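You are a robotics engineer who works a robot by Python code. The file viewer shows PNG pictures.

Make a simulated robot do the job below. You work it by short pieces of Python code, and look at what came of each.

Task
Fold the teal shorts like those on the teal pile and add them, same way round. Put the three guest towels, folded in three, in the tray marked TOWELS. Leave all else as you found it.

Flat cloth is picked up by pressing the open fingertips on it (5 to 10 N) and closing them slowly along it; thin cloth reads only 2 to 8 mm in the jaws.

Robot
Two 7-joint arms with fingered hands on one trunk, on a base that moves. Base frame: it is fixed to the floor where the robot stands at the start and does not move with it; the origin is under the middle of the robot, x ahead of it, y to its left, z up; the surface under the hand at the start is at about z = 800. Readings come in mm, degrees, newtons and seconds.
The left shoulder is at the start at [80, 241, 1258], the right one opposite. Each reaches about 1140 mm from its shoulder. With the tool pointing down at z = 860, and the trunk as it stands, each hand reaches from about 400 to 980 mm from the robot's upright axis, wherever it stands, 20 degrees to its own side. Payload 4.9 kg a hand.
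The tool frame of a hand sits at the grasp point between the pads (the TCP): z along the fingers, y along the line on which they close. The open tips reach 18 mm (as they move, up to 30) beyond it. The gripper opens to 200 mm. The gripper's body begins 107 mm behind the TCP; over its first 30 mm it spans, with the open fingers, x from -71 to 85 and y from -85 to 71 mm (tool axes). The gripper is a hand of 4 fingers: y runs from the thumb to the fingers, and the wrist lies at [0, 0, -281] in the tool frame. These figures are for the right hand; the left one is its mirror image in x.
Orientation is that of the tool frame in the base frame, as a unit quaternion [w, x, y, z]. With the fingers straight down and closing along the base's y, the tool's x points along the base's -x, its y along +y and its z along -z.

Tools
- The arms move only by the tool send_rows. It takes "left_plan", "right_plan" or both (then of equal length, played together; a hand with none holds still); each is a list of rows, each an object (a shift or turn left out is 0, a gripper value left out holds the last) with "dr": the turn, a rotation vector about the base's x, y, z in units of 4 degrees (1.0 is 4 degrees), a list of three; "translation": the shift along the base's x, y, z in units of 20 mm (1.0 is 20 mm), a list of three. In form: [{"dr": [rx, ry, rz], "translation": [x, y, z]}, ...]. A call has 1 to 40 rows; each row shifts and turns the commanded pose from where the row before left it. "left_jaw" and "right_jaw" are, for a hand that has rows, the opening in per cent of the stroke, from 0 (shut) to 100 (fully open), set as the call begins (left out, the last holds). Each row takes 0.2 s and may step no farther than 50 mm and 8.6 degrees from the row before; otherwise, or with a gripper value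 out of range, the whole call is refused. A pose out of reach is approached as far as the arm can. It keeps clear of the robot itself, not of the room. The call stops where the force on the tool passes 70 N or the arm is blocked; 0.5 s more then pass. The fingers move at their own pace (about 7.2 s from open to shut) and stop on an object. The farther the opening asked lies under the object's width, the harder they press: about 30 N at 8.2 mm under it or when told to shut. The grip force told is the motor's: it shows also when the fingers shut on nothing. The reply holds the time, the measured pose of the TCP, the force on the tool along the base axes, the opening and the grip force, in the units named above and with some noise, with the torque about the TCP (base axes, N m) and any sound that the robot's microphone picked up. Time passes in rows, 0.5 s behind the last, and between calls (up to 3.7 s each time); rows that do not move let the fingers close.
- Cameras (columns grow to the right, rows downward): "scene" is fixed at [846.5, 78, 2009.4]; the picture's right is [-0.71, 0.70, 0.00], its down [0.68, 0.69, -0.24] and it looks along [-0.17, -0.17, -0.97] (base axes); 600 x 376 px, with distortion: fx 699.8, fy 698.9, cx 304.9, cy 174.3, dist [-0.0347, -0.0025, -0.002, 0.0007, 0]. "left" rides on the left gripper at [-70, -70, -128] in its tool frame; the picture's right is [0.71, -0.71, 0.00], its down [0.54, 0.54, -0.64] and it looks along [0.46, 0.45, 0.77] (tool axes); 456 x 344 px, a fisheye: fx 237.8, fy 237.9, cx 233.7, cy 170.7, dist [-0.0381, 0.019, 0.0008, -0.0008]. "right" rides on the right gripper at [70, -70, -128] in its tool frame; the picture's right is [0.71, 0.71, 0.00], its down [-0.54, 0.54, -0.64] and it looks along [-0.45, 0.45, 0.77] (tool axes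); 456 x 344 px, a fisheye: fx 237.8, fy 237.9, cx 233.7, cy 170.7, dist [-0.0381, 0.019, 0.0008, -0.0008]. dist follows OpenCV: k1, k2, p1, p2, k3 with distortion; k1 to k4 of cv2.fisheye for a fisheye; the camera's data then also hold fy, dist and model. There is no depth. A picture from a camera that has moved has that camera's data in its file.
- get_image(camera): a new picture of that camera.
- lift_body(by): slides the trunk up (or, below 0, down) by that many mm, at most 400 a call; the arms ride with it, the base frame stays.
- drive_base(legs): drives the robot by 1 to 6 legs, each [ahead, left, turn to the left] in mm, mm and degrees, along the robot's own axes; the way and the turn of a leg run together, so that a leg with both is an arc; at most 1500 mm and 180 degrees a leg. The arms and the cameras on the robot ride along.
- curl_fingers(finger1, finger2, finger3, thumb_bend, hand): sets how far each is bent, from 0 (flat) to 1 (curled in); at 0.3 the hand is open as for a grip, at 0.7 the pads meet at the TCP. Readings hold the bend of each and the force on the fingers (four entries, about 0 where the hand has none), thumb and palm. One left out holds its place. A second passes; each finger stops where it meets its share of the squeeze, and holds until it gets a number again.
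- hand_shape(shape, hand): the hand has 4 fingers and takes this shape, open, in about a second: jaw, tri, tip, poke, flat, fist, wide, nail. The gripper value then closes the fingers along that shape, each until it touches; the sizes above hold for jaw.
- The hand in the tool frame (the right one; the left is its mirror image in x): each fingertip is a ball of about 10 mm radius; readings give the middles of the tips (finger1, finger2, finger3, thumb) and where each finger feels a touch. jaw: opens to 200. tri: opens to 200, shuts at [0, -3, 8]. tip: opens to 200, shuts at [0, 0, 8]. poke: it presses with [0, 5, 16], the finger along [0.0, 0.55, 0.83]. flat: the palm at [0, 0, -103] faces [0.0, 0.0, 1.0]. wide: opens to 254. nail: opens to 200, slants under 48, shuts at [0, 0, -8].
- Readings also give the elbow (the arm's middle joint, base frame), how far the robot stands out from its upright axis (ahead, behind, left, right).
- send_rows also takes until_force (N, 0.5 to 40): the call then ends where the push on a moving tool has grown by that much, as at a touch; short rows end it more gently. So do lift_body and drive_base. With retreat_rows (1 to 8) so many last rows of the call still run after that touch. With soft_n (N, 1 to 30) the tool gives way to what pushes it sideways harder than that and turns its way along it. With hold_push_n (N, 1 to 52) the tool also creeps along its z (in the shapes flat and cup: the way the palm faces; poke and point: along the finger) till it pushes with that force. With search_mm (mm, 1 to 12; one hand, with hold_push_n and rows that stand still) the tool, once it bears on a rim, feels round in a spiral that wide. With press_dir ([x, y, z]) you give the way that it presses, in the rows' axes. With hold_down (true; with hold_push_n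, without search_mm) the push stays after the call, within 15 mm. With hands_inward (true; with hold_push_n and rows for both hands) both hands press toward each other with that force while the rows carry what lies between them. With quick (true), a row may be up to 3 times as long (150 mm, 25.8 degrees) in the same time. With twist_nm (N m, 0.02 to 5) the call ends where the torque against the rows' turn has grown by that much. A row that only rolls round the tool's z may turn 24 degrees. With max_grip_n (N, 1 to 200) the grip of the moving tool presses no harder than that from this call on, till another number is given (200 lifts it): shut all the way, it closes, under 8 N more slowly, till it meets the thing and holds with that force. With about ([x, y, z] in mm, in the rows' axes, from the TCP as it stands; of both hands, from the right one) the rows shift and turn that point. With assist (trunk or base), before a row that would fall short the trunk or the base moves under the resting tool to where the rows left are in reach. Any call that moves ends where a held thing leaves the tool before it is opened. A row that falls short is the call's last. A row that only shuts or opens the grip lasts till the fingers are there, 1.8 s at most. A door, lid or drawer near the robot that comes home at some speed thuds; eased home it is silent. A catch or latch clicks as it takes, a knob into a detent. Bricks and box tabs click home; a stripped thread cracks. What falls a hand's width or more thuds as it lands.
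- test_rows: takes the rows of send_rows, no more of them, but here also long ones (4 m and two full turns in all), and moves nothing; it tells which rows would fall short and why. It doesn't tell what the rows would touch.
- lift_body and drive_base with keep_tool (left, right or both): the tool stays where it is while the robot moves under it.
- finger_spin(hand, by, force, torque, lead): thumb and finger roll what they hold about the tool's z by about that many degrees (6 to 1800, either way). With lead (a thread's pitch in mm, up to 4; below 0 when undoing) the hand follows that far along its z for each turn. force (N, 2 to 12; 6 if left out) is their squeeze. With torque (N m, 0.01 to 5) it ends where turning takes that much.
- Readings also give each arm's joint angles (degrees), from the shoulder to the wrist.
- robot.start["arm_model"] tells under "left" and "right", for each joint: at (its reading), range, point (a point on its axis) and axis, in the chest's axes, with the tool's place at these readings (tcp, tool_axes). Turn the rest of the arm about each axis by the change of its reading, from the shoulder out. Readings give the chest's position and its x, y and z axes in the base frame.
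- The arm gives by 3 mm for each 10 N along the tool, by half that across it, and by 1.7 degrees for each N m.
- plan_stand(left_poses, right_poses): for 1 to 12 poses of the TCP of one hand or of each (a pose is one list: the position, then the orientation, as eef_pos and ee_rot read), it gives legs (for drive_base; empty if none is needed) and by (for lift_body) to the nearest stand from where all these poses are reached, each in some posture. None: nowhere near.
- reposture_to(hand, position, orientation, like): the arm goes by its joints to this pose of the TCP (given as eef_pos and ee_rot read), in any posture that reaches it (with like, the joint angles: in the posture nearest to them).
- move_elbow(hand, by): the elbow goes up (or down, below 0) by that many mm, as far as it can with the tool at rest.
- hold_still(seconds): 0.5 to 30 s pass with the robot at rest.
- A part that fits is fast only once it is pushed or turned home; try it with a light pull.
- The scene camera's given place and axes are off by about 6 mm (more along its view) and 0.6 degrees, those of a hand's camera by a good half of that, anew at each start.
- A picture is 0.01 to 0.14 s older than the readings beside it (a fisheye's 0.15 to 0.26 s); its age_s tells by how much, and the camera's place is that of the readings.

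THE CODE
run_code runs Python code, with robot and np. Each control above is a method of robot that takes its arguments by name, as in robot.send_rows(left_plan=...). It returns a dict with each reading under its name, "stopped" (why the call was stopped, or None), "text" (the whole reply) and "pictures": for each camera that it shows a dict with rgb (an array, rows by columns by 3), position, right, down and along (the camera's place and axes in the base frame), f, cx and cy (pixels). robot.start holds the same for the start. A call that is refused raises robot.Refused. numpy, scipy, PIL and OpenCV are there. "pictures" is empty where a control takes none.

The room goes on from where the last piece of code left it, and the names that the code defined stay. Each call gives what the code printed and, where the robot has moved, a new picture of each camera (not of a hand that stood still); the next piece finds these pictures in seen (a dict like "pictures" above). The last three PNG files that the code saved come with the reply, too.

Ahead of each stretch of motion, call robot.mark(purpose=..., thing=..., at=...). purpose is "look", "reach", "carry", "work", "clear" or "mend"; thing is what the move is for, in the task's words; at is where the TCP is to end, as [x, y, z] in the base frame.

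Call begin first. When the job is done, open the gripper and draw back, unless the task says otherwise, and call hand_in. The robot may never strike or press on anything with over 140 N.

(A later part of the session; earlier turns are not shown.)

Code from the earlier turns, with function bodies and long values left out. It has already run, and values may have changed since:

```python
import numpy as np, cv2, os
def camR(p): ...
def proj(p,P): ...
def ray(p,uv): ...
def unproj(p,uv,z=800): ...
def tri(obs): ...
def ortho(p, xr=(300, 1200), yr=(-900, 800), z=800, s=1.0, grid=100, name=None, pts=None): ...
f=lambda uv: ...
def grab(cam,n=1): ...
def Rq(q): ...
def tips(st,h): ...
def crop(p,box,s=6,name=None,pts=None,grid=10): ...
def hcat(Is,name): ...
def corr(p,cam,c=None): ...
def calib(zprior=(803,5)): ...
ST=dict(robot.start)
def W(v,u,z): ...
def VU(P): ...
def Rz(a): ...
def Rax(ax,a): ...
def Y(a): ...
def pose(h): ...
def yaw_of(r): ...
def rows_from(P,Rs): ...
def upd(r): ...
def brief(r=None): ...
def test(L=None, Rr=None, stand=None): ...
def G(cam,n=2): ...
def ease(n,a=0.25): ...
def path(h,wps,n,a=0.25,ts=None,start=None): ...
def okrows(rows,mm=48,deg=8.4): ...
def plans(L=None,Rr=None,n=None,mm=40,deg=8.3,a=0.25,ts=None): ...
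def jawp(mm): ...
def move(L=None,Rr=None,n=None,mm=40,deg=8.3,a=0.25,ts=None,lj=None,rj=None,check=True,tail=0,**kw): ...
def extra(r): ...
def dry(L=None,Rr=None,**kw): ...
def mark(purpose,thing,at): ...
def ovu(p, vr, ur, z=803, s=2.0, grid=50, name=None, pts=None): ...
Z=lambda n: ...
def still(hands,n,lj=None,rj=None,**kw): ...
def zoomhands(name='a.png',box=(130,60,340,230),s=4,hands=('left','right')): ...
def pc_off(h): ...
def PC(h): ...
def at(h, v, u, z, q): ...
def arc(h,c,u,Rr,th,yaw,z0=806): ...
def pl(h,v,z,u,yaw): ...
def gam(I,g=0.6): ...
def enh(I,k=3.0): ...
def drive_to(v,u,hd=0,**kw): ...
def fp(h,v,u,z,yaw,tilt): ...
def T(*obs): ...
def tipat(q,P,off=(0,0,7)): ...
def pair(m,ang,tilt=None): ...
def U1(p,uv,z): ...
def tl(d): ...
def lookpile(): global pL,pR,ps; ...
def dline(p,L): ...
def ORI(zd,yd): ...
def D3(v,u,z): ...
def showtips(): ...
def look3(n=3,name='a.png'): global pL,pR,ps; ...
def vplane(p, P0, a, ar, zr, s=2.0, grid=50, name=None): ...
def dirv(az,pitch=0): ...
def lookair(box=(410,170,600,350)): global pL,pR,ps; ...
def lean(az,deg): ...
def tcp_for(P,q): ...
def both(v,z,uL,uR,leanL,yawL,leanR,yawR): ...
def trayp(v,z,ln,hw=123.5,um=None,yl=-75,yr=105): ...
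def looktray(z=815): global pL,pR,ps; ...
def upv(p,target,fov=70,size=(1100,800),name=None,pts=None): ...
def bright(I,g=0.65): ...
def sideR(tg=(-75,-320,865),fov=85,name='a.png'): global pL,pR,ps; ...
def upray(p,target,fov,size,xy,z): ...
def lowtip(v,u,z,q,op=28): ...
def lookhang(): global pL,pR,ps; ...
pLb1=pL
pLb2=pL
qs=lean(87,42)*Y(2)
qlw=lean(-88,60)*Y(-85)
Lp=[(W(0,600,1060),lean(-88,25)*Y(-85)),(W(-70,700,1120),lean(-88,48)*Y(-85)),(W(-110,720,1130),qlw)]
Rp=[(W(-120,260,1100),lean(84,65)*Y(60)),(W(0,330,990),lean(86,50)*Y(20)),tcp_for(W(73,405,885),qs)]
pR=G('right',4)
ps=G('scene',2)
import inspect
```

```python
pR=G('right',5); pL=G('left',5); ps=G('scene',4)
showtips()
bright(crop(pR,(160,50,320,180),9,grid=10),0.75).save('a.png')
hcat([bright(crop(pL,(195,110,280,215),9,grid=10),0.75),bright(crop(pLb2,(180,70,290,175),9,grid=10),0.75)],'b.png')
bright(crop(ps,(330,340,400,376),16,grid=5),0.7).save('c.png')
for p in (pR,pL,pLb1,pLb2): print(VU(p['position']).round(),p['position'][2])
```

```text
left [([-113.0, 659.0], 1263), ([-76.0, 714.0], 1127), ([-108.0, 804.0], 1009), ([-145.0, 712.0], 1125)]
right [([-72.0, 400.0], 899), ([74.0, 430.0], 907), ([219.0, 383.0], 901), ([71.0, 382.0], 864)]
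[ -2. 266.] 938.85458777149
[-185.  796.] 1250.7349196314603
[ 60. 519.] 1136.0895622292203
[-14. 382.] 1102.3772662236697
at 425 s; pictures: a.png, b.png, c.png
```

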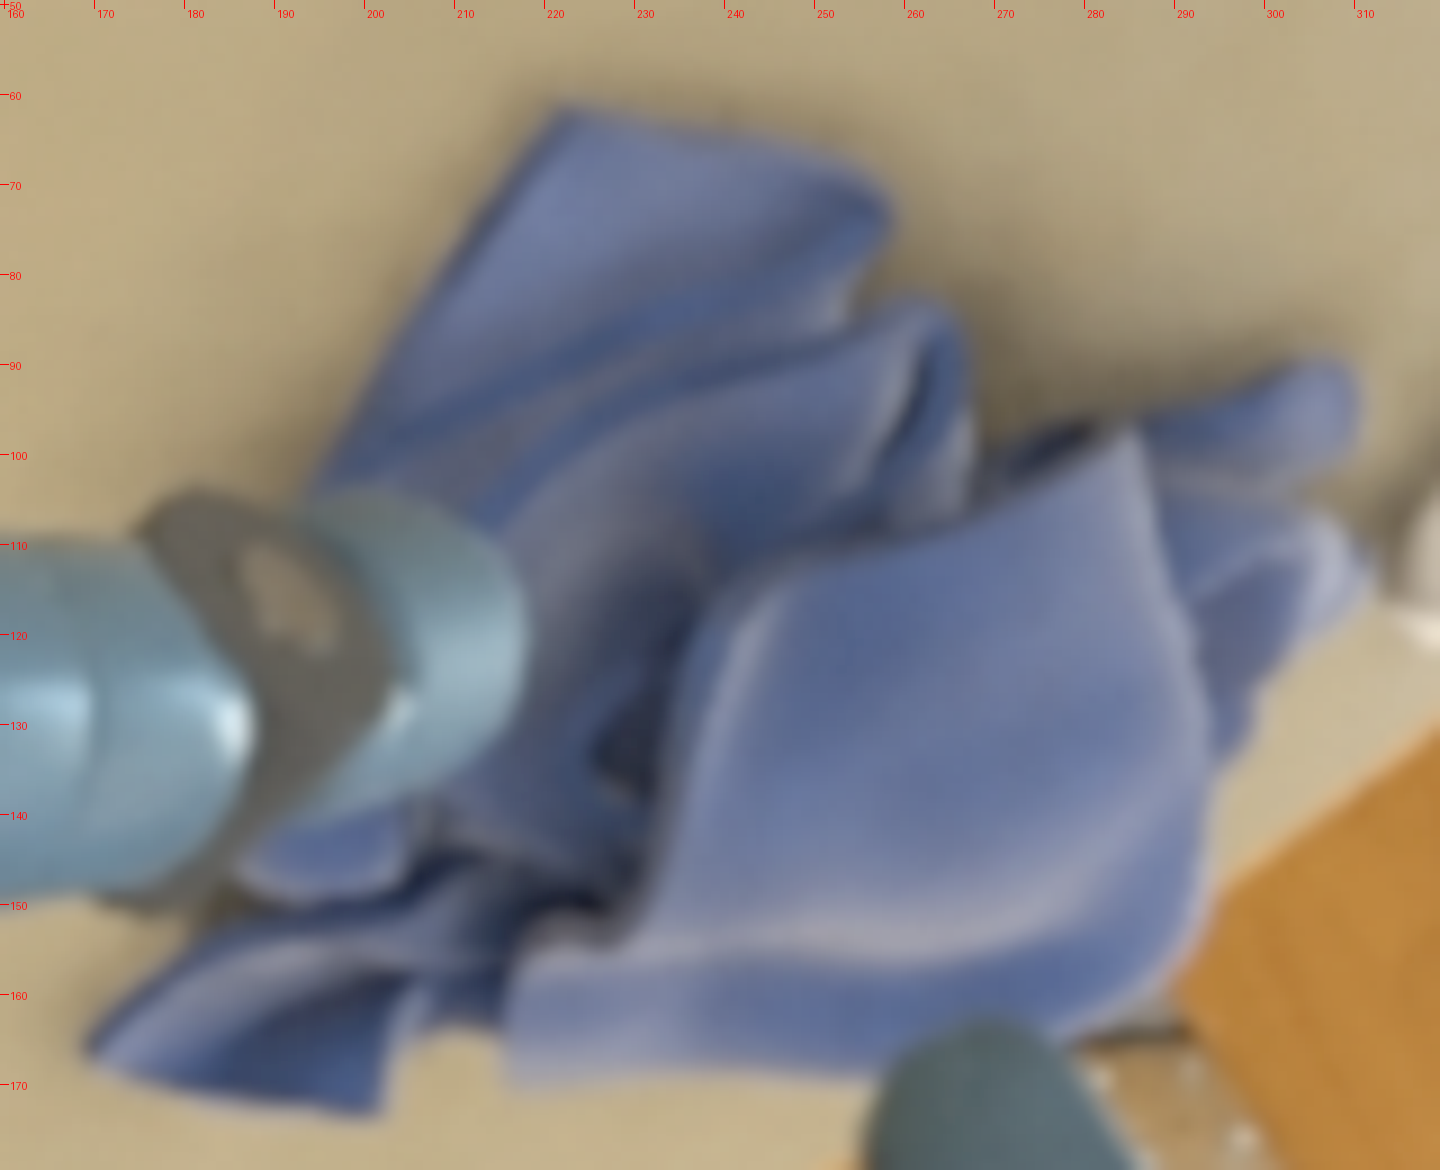

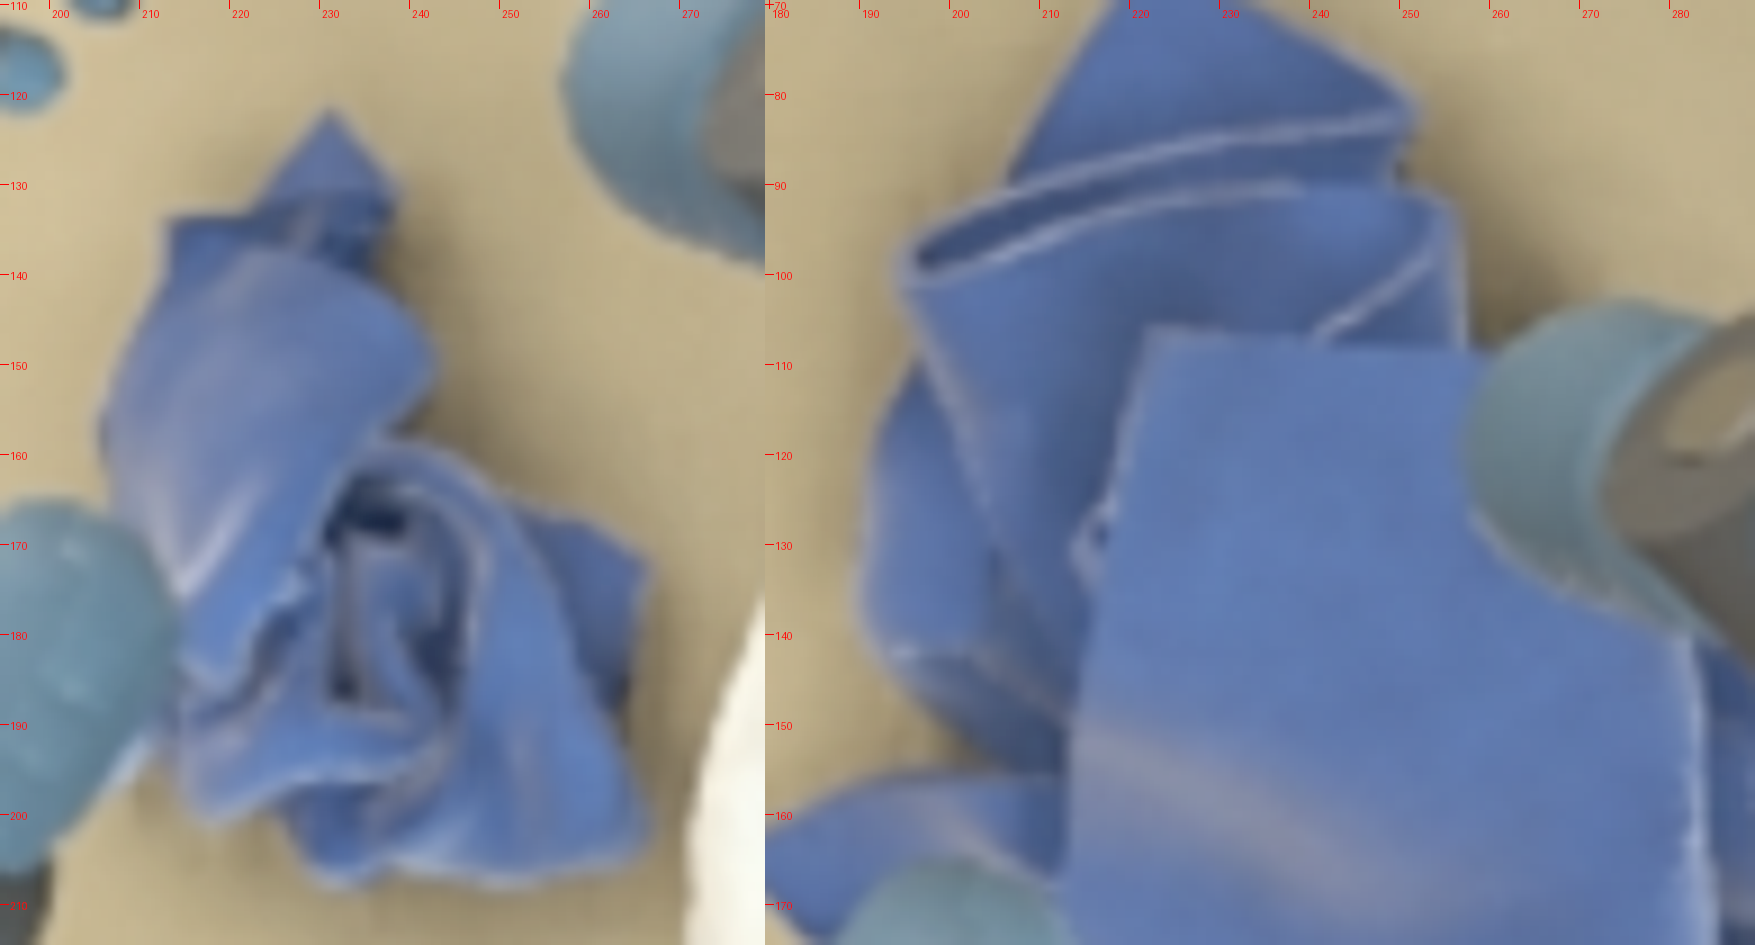

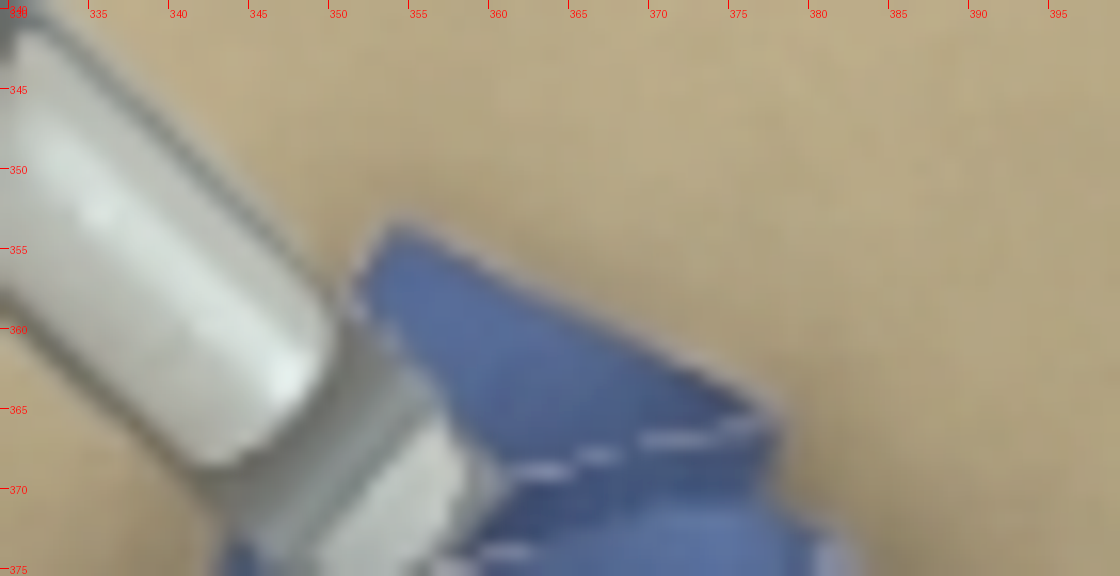

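```python
C2=T((pLb2,(222,106)),(pR,(239,115)))
C2b=T((pLb2,(222,106)),(pL,(223,137)))
C2c=T((pR,(239,115)),(pL,(223,137)))
print(proj(pR,C2b),proj(pL,C2),proj(pLb1,C2))
E1=T((pR,(285,97)),(pL,(243,150)))
print(proj(pLb2,E1),proj(pLb1,E1))
E2=T((pR,(231,152)),(pLb2,(214,150)))
print(proj(pL,E2),proj(pLb1,E2))
c1=T((pR,(222,61)),(pL,(231,121.5)))
pts=[proj(pLb1,x) for x in (C2,C2b,E1,E2,c1)]
print(pts)
x0,y0=np.array(pts).mean(0).astype(int)
bright(crop(pLb1,(x0-70,y0-50,x0+70,y0+70),9,grid=10,pts=pts),0.75).save('a.png')
bright(upv(pR,C2,45,(1200,900)),0.7).save('b.png')
```

```text
[ 80. 457.] 836.9 [1.0, 1.0]
[ 82. 459.] 826.8 [2.0, 2.0]
[ 79. 463.] 832.5 [2.2, 2.2]
[232.87706086 110.07439774] [220.17172541 135.29963812] [184.49376962 -14.43974663]
[ 44. 525.] 823.6 [0.3, 0.3]
[278.78597859 117.70101391] [246.65370514   0.73183369]
[128. 490.] 847.9 [2.1, 2.1]
[208.37505036 155.84028048] [176.18777089  30.60860821]
[ 51. 421.] 805.4 [1.6, 1.6]
[array([184.49376962, -14.43974663]), array([185.84613696, -11.4913433 ]), array([246.65370514,   0.73183369]), array([176.18777089,  30.60860821]), array([184.43045152, -43.43954111])]
at 425 s; pictures: a.png, b.png
```

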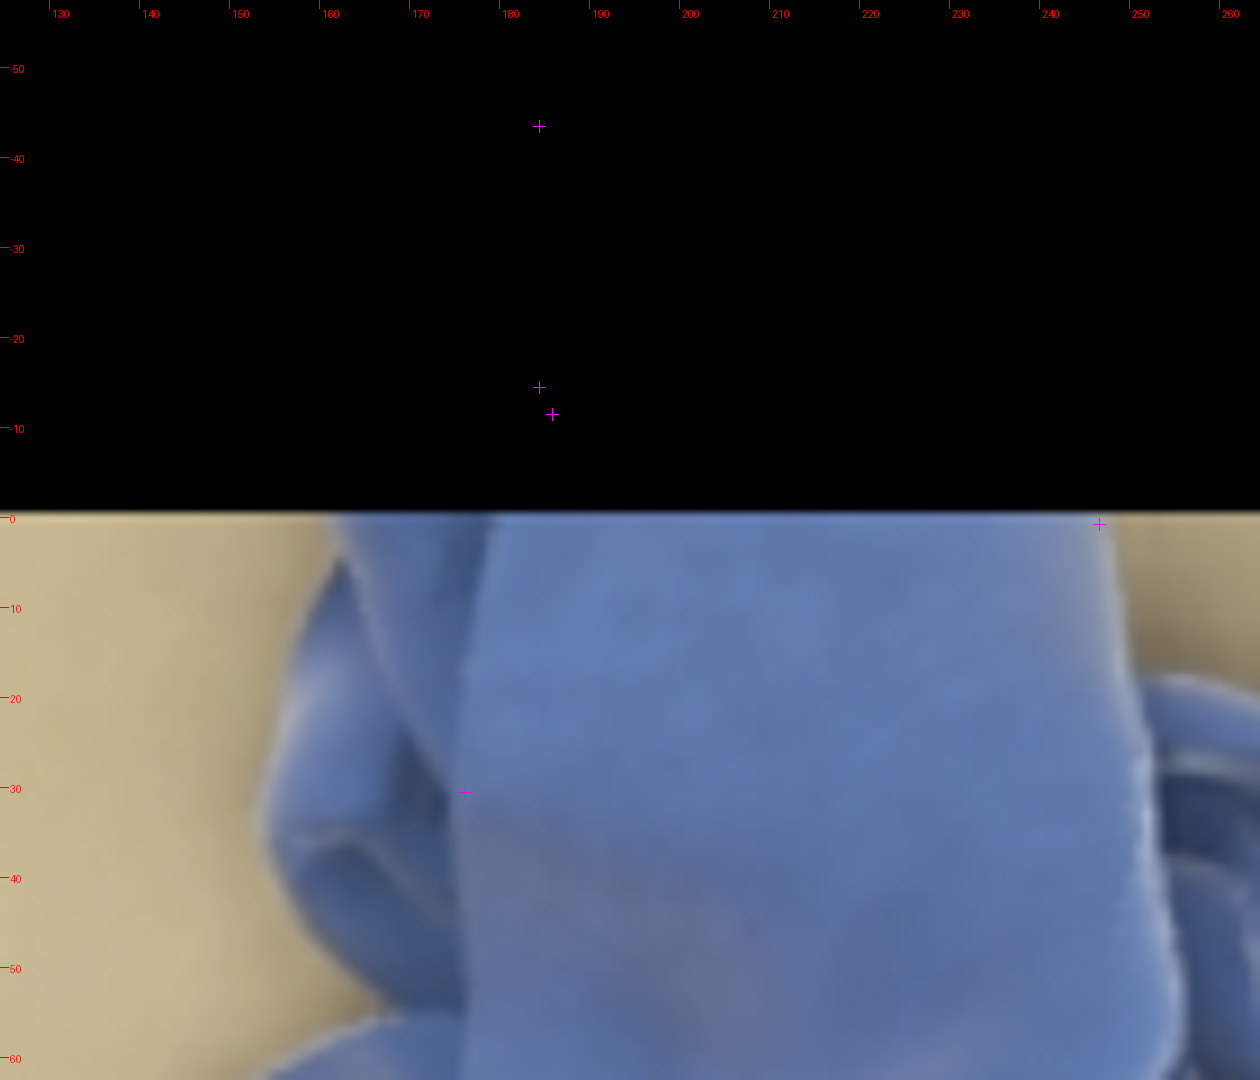

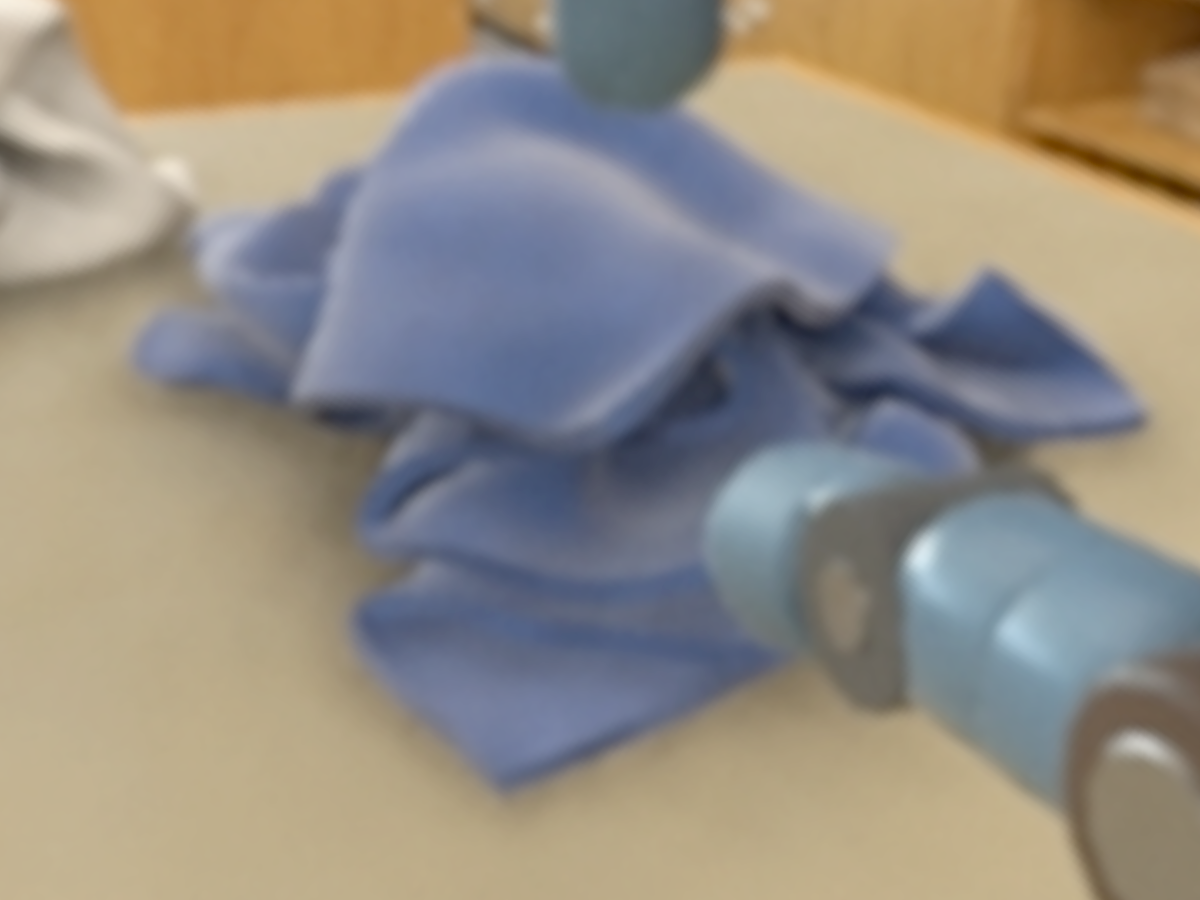

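```python
def curve3(pa,A,pb,B,zr=(795,900)):
    B=np.array(B,float); out=[]
    # dense B
    s=np.r_[0,np.cumsum(np.linalg.norm(np.diff(B,axis=0),axis=1))]; ss=np.linspace(0,s[-1],300); Bd=np.c_[np.interp(ss,s,B[:,0]),np.interp(ss,s,B[:,1])]
    for a_ in A:
        zs=np.arange(*zr,0.5); Ps=np.array([U1(pa,a_,z) for z in zs]); uv=proj(pb,Ps)
        d=np.linalg.norm(uv[:,None]-Bd[None],axis=2).min(1); k=d.argmin(); out.append(Ps[k]); print(a_,VU(Ps[k]).round(),round(Ps[k][2]),round(d[k],1),uv[k].round(1))
    return np.array(out)
print('right edge'); er=curve3(pLb2,[(222,106),(220.3,116),(218.3,126),(216.3,136),(214.3,148),(213.3,160)],pR,[(239,114),(235.5,122),(233.7,132),(232.5,142),(230.5,151),(228,154.5),(222,152),(217,155),(215.5,169)])
print('left edge'); el=curve3(pLb2,[(230,106.5),(240,108),(250,108.3),(257,108.5)],pR,[(239,114),(246,111),(256,109.5),(266,107),(276,102),(285,97)])
print('ridge2'); r2=curve3(pLb2,[(200,99.5),(210,95),(220,92),(232,90.7),(245,90)],pR,[(208,110),(214,102),(222,96.5),(232,92),(245,88),(255,85),(262,82)])
print('ridge1'); r1=curve3(pLb2,[(205,91.5),(215,88),(225,85.5),(238,84),(250,82)],pR,[(194,104),(205,96),(220,89),(235,82),(248,75),(257,71)])
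A_=T((pLb2,(194,99)),(pL,(213,134)))
print(proj(pR,A_))
A_=T((pLb2,(255,92)),(pR,(263,83)))
A_=T((pLb2,(215,130)),(pR,(226,133)))
```

```text
right edge
(222, 106) [ 81. 457.] 838 0.2 [238.  116.7]
(220.3, 116) [ 92. 465.] 838 0.2 [235.1 125.3]
(218.3, 126) [102. 471.] 842 0.1 [233.3 134.9]
(216.3, 136) [113. 478.] 846 0.1 [232.1 144.4]
(214.3, 148) [128. 488.] 848 0.1 [229.  153.3]
(213.3, 160) [154. 508.] 831 0.1 [218.4 154.1]
left edge
(230, 106.5) [ 76. 466.] 834 0.1 [244.2 111.7]
(240, 108) [ 68. 475.] 835 0.1 [255.3 109.5]
(250, 108.3) [ 59. 484.] 837 0.1 [266.3 106.8]
(257, 108.5) [ 53. 490.] 836 0.1 [272.6 103.9]
ridge2
(200, 99.5) [ 98. 434.] 823 5.3 [204.7 114.2]
(210, 95) [ 87. 441.] 816 0.0 [213.5 102.7]
(220, 92) [ 76. 448.] 815 0.1 [224.9  95.1]
(232, 90.7) [ 64. 457.] 816 0.2 [239.7  89.8]
(245, 90) [ 51. 468.] 818 0.1 [255.  85.]
ridge1
(205, 91.5) [ 91. 435.] 808 0.0 [202.7  97.7]
(215, 88) [ 78. 440.] 809 0.1 [216.1  90.8]
(225, 85.5) [ 66. 447.] 810 0.1 [228.9  84.8]
(238, 84) [ 54. 458.] 808 0.1 [243.1  77.6]
(250, 82) [ 41. 467.] 808 0.1 [256.5  71.3]
[104. 428.] 825.5 [2.0, 2.0]
[197.75827378 119.31158136]
[ 45. 479.] 815.9 [0.7, 0.7]
[113. 476.] 832.5 [1.4, 1.4]
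at 425 s; pictures: none, as the robot has not moved
```

```python
op=38
way=[lowtip(81,425,834,qs,op),lowtip(82,447,824.5,qs,op),lowtip(83,463,825,qs,op),lowtip(83,473,831,qs,op),lowtip(83,479,837,qs,op)]
mark('mend','blue guest towel',way[-1][0])
move(Rr=way,mm=12,rj=op,tail=1)
showtips()
pR=G('right',3); pL=G('left',3)
hcat([bright(upv(pR,W(83,485,845),50,(1000,850)),0.7),bright(crop(pL,(185,105,275,205),8,grid=10),0.75)],'a.png')
```

```text
rows 14
t=428.1 stopped=None base=[73.3, 87.3, 4.6] chest=[79.6, 87.3, 1427.3]
 left: p=[ 630.7  422.9 1130.2] vu=[-110.  721.] yaw=-83.6 z=[ 0.11 -0.86 -0.49] F=[0.0, 2.3, -1.3] open=51.4 grip=0.0 ff=[0.0, 0.1, 0.1, 0.0, 0.0, 0.1] J=[82.4, 53.8, -79.2, 105.3, 112.9, -84.8, 21.4]
 right: p=[844.3 215.6 862.3] vu=[ 84. 495.] yaw=1.7 z=[-0.03  0.67 -0.74] F=[-2.5, -1.9, -1.0] open=38.1 grip=0.0 ff=[0.1, 0.0, 0.1, 0.0, 0.0, 0.0] J=[23.0, 64.0, -99.2, 61.6, 111.0, -44.9, -66.2]
  > right joints allow a turn about the tool's z of: [260.0, -100.0]
left [([-113.0, 659.0], 1263), ([-75.0, 714.0], 1127), ([-108.0, 804.0], 1009), ([-145.0, 712.0], 1125)]
right [([-63.0, 495.0], 872), ([86.0, 522.0], 876), ([228.0, 478.0], 871), ([83.0, 479.0], 836)]
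at 428 s; pictures: scene, right, a.png
```

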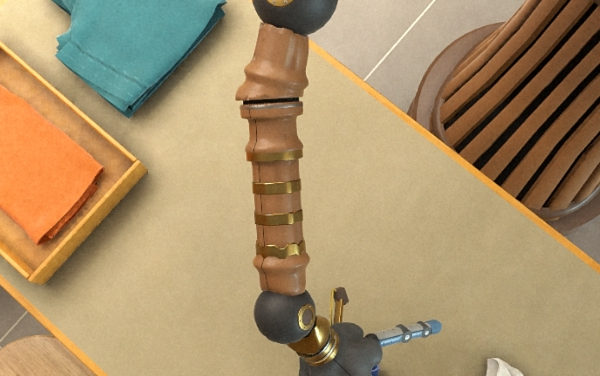

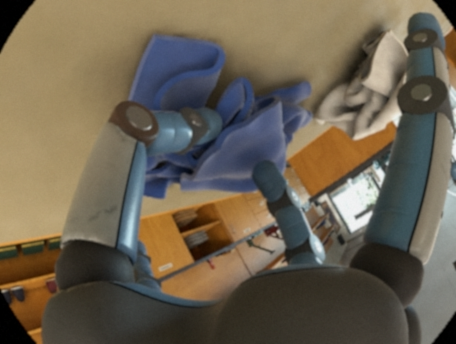

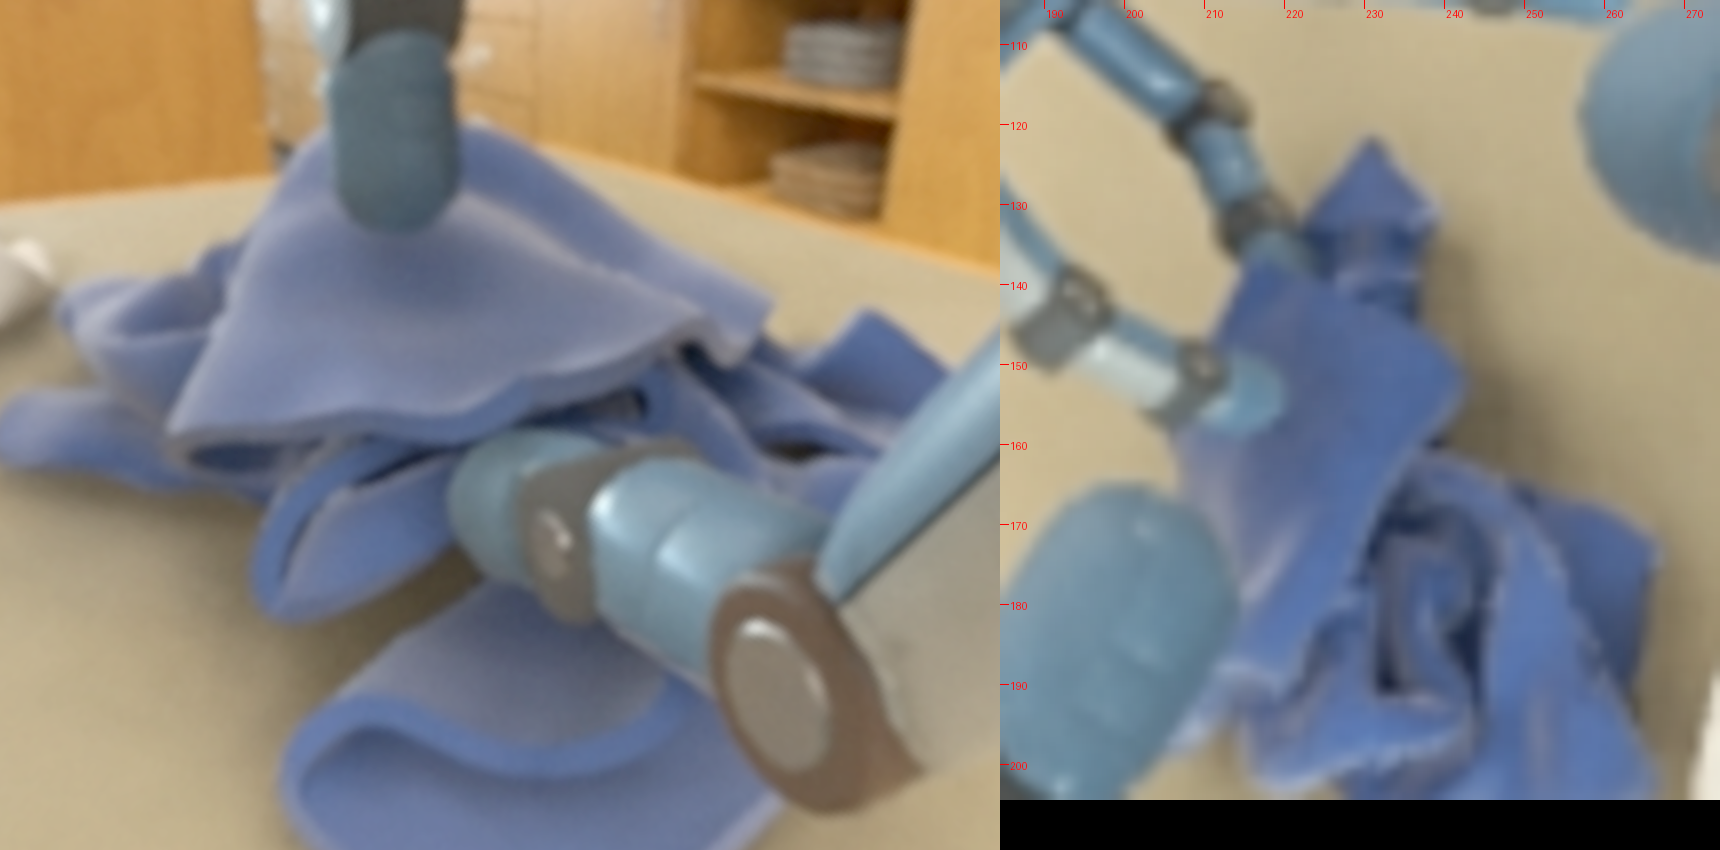

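```python
pR=G('right',5); pL=G('left',5)
tp=np.array(tips(ST,'right'))
hcat([bright(crop(pR,(180,75,270,175),10,grid=10,pts=[proj(pR,tp[3]),proj(pR,tp[1])]),0.7),bright(crop(pL,(200,120,250,170),16,grid=5,pts=[proj(pL,tp[3]),proj(pL,tp[1])]),0.75)],'a.png')
for z in (835,845,850,855,860,865):
    X=U1(pL,(216,137),z); print(z,VU(X).round(),proj(pR,X).round(1))
```

```text
835 [ 95. 451.] [163.5 133. ]
845 [ 88. 460.] [186.1 139.6]
850 [ 85. 464.] [197.8 143.1]
855 [ 81. 468.] [209.6 146.7]
860 [ 78. 472.] [221.6 150.3]
865 [ 75. 476.] [233.5 154. ]
at 428 s; pictures: a.png
```

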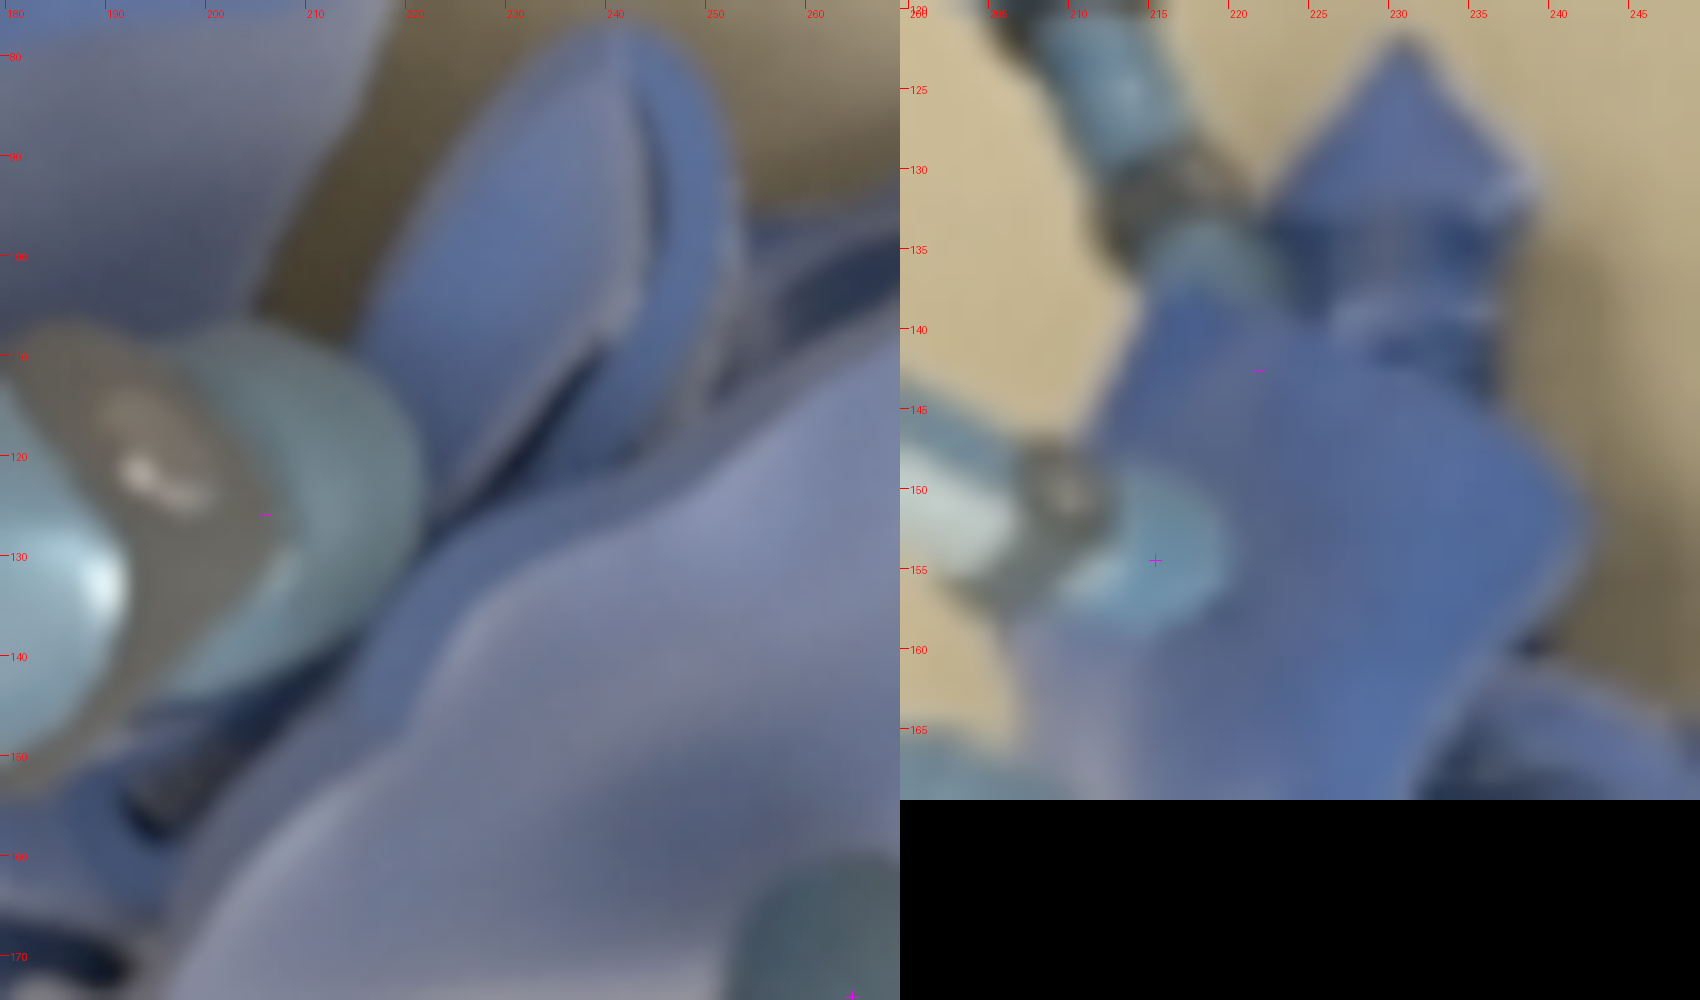

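```python
way=[lowtip(84,477,846,qs,op),lowtip(84,479,856,qs,op),lowtip(84,488,861,qs,op)]
move(Rr=way,mm=8,tail=1)
showtips()
pR=G('right',3); pL=G('left',3)
hcat([bright(upv(pR,W(83,490,865),55,(1000,850)),0.7),bright(crop(pL,(185,115,255,190),11,grid=10),0.75)],'a.png')
```

```text
rows 6
t=429.5 stopped=None base=[73.3, 87.3, 4.6] chest=[79.6, 87.5, 1427.3]
 left: p=[ 630.7  422.9 1130.2] vu=[-110.  721.] yaw=-83.6 z=[ 0.11 -0.86 -0.49] F=[0.2, 2.3, -1.5] open=51.4 grip=0.0 ff=[0.0, 0.0, 0.0, 0.0, 0.0, 0.1] J=[82.4, 53.8, -79.2, 105.3, 112.9, -84.8, 21.4]
 right: p=[844.1 225.  885.8] vu=[ 85. 504.] yaw=1.7 z=[-0.03  0.67 -0.74] F=[-1.3, -0.4, 0.3] open=38.1 grip=0.1 ff=[0.1, 0.0, 0.1, 0.0, 0.0, 0.0] J=[23.2, 65.6, -98.9, 64.2, 109.8, -45.2, -62.8]
  > right joints allow a turn about the tool's z of: [260.0, -110.0]
left [([-113.0, 659.0], 1263), ([-75.0, 714.0], 1127), ([-108.0, 804.0], 1009), ([-145.0, 712.0], 1125)]
right [([-62.0, 504.0], 896), ([87.0, 532.0], 899), ([229.0, 488.0], 894), ([84.0, 488.0], 860)]
at 430 s; pictures: scene, right, a.png
```

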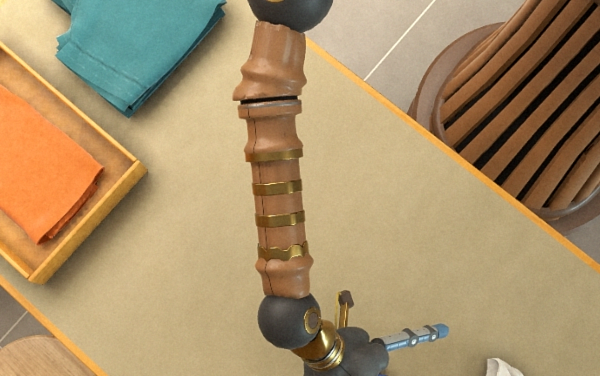

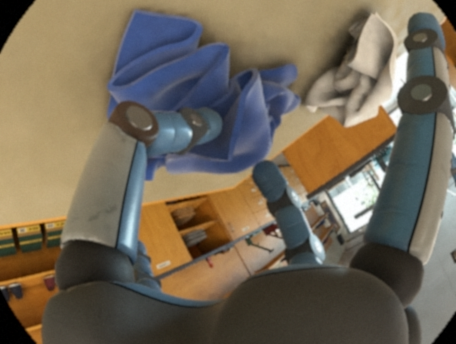

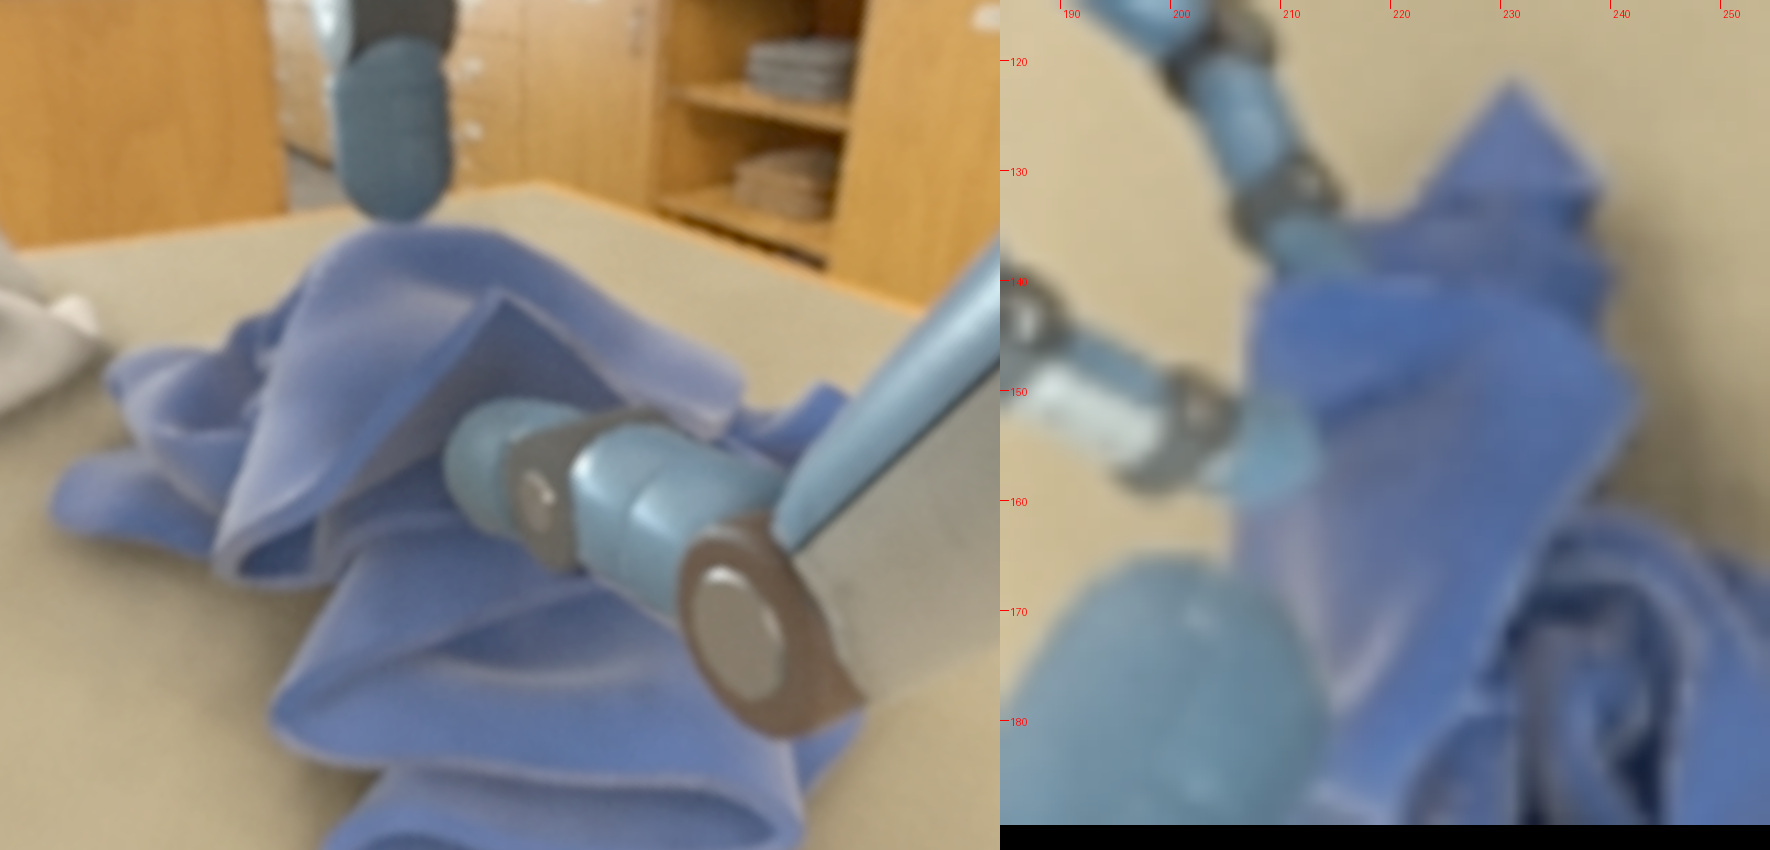

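```python
X=upray(pR,W(83,490,865),55,(1000,850),(500,290),880)
uvc=proj(pR,X); print(uvc)
Cn=T((pR,uvc),(pL,(207.5,141)))
tp=np.array(tips(ST,'right'))
p,q=pose('right'); print(q.inv().apply(Cn-tp[3]).round(),np.linalg.norm(Cn-tp[3]))
for xy in [(430,365),(350,465),(560,345),(620,400)]:
    X=upray(pR,W(83,490,865),55,(1000,850),xy,860); print(proj(pR,X))
el=curve3(pR,[proj(pR,upray(pR,W(83,490,865),55,(1000,850),xy,860)) for xy in [(465,325),(430,365),(390,410),(350,465)]],pL,[(207.5,141),(212,139.7),(218,139.3),(226,140),(232,141),(238,145),(243,151)],zr=(820,900))
```

```text
[228.92070917 160.25435573]
[ 83. 489.] 889.0 [1.0, 1.0]
[  1.  20. -21.] 29.178904578473684
[234.96538317 135.80493924]
[240.19948597 105.00109632]
[209.43690539 155.87927389]
[189.95027623 151.55274891]
[232.22844061 148.58696845] [ 76. 489.] 884 0.3 [211.4 139.6]
[234.96538317 135.80493924] [ 71. 490.] 878 0.1 [215.  139.5]
[238.18764944 121.38772616] [ 65. 493.] 871 0.1 [219.1 139.4]
[240.19948597 105.00109632] [ 59. 495.] 862 0.2 [223.9 139.6]
at 430 s; pictures: none, as the robot has not moved
```

```python
qs2=lean(87,36)*Y(2)
way=[lowtip(84,488,854,qs,30),lowtip(84,490,851,lean(87,39)*Y(2),19),lowtip(84,492,851,qs2,8),lowtip(84,493,852,qs2,1)]
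move(Rr=way,n=7,rj=0,tail=3,a=0.05)
showtips()
pR=G('right',3); pL=G('left',3)
hcat([bright(upv(pR,PC('right'),55,(1000,850)),0.7),bright(crop(pL,(185,105,255,180),11,grid=10),0.75)],'a.png')
```

```text
rows 10
t=432.0 stopped=None base=[73.3, 87.3, 4.6] chest=[79.6, 87.4, 1427.0]
 left: p=[ 630.7  422.9 1130.2] vu=[-110.  721.] yaw=-83.6 z=[ 0.11 -0.86 -0.49] F=[0.0, 2.3, -1.3] open=51.4 grip=0.1 ff=[0.0, 0.1, 0.0, 0.0, 0.0, 0.0] J=[82.4, 53.8, -79.2, 105.3, 112.9, -84.8, 21.4]
 right: p=[844.6 217.4 864.8] vu=[ 85. 497.] yaw=2.4 z=[-0.02  0.59 -0.81] F=[-0.3, 0.2, 0.0] open=0.0 grip=30.3 ff=[0.0, 0.0, 0.1, 0.0, 0.1, 0.1] J=[21.0, 67.9, -102.7, 63.1, 107.2, -44.8, -58.7]
  > right joints allow a turn about the tool's z of: [250.0, -110.0]
left [([-113.0, 659.0], 1263), ([-75.0, 714.0], 1127), ([-108.0, 804.0], 1009), ([-145.0, 712.0], 1125)]
right [([-42.0, 504.0], 864), ([85.0, 512.0], 864), ([211.0, 491.0], 866), ([84.0, 496.0], 852)]
at 432 s; pictures: scene, right, a.png
```

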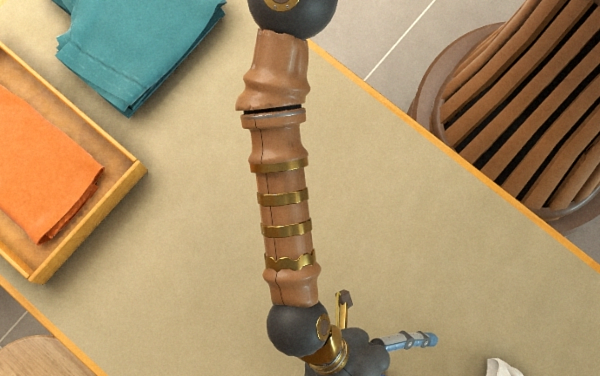

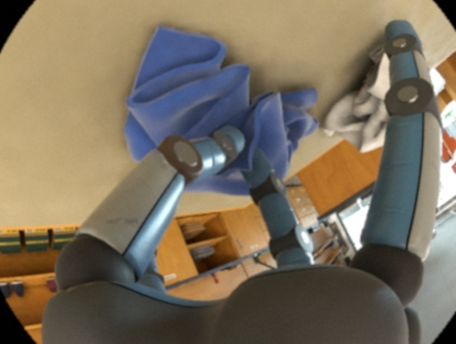

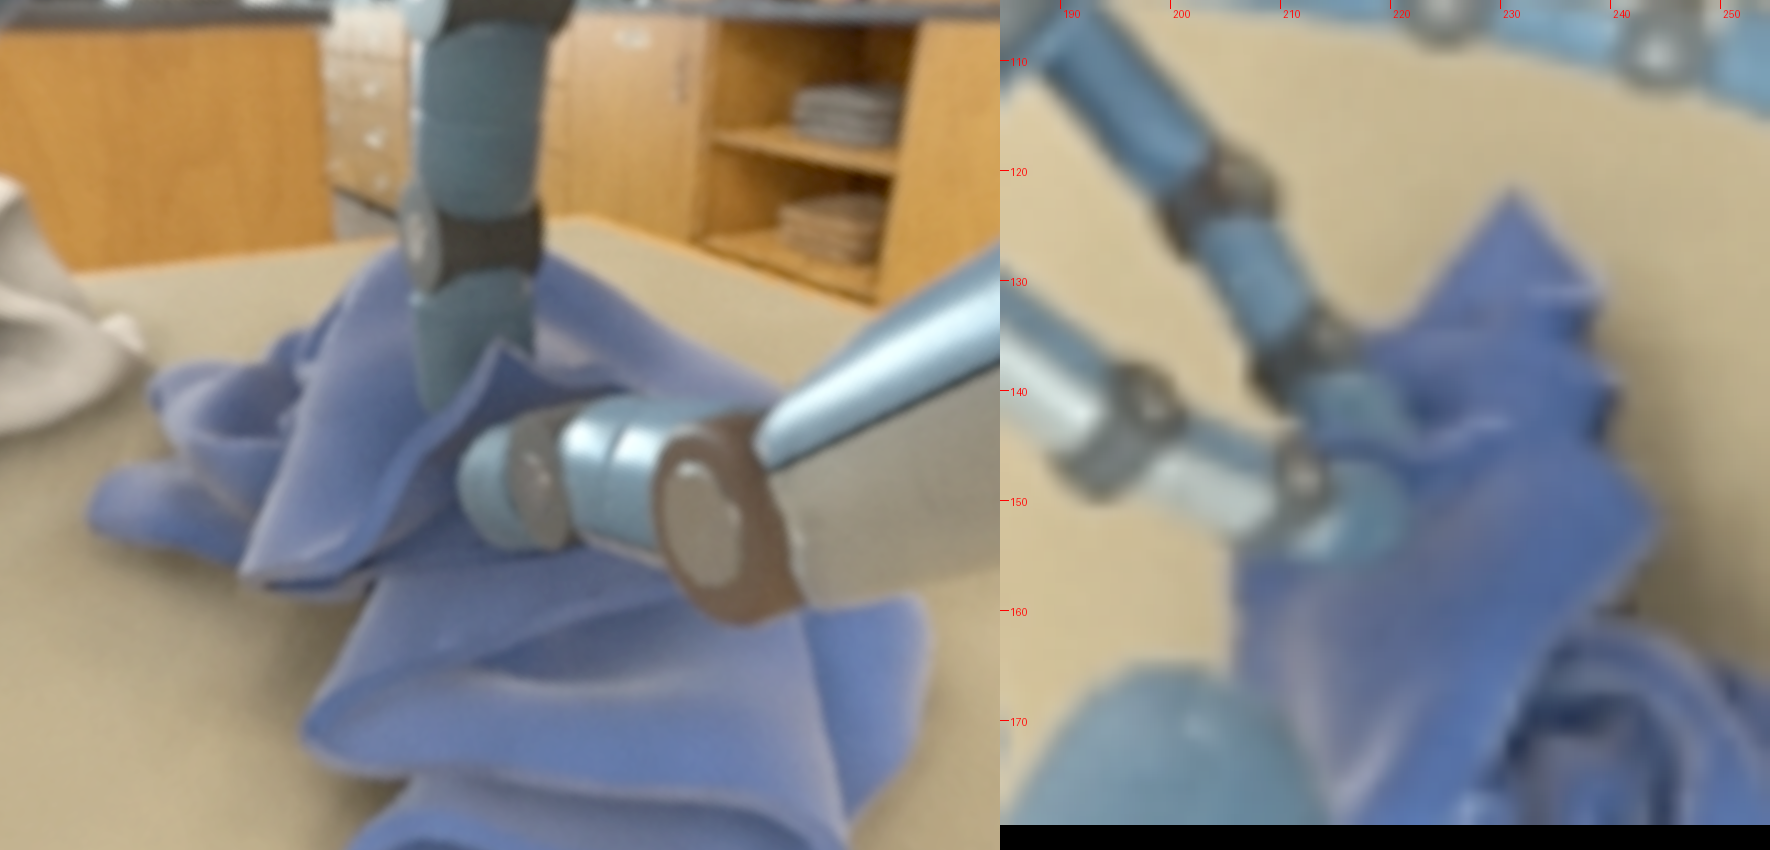

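```python
t1=at('right',82,497,930,lean(85,33)*Y(2)); t2=at('right',60,470,1080,lean(70,27)*Y(2))
mark('carry','blue guest towel',t2[0])
move(Rr=[t1,t2],mm=28)
pR=G('right',2); pL=G('left',2); ps=G('scene',1)
hcat([bright(upv(pR,PC('right')-[0,0,80],75,(800,850)),0.7),bright(upv(pL,W(70,480,940),60,(900,850)),0.75)],'a.png')
```

```text
rows 11
t=434.6 stopped=None base=[73.3, 87.3, 4.6] chest=[79.4, 87.1, 1429.9]
 left: p=[ 630.6  422.8 1130.2] vu=[-110.  721.] yaw=-83.6 z=[ 0.11 -0.86 -0.49] F=[-0.3, 0.8, -1.5] open=51.4 grip=0.0 ff=[0.0, 0.1, 0.0, 0.0, 0.0, 0.0] J=[82.5, 53.6, -79.4, 105.1, 112.8, -84.8, 21.1]
 right: p=[ 821.7  181.8 1088.3] vu=[ 59. 463.] yaw=3.9 z=[ 0.11  0.44 -0.89] F=[-0.7, 0.0, -1.4] open=0.0 grip=30.0 ff=[0.0, 0.0, 0.0, 0.0, 0.0, 0.0] J=[28.9, 94.0, -105.5, 93.3, 97.7, -47.5, -26.3]
  > right joints allow a turn about the tool's z of: [230.0, -140.0]
at 436 s; pictures: scene, right, a.png
```

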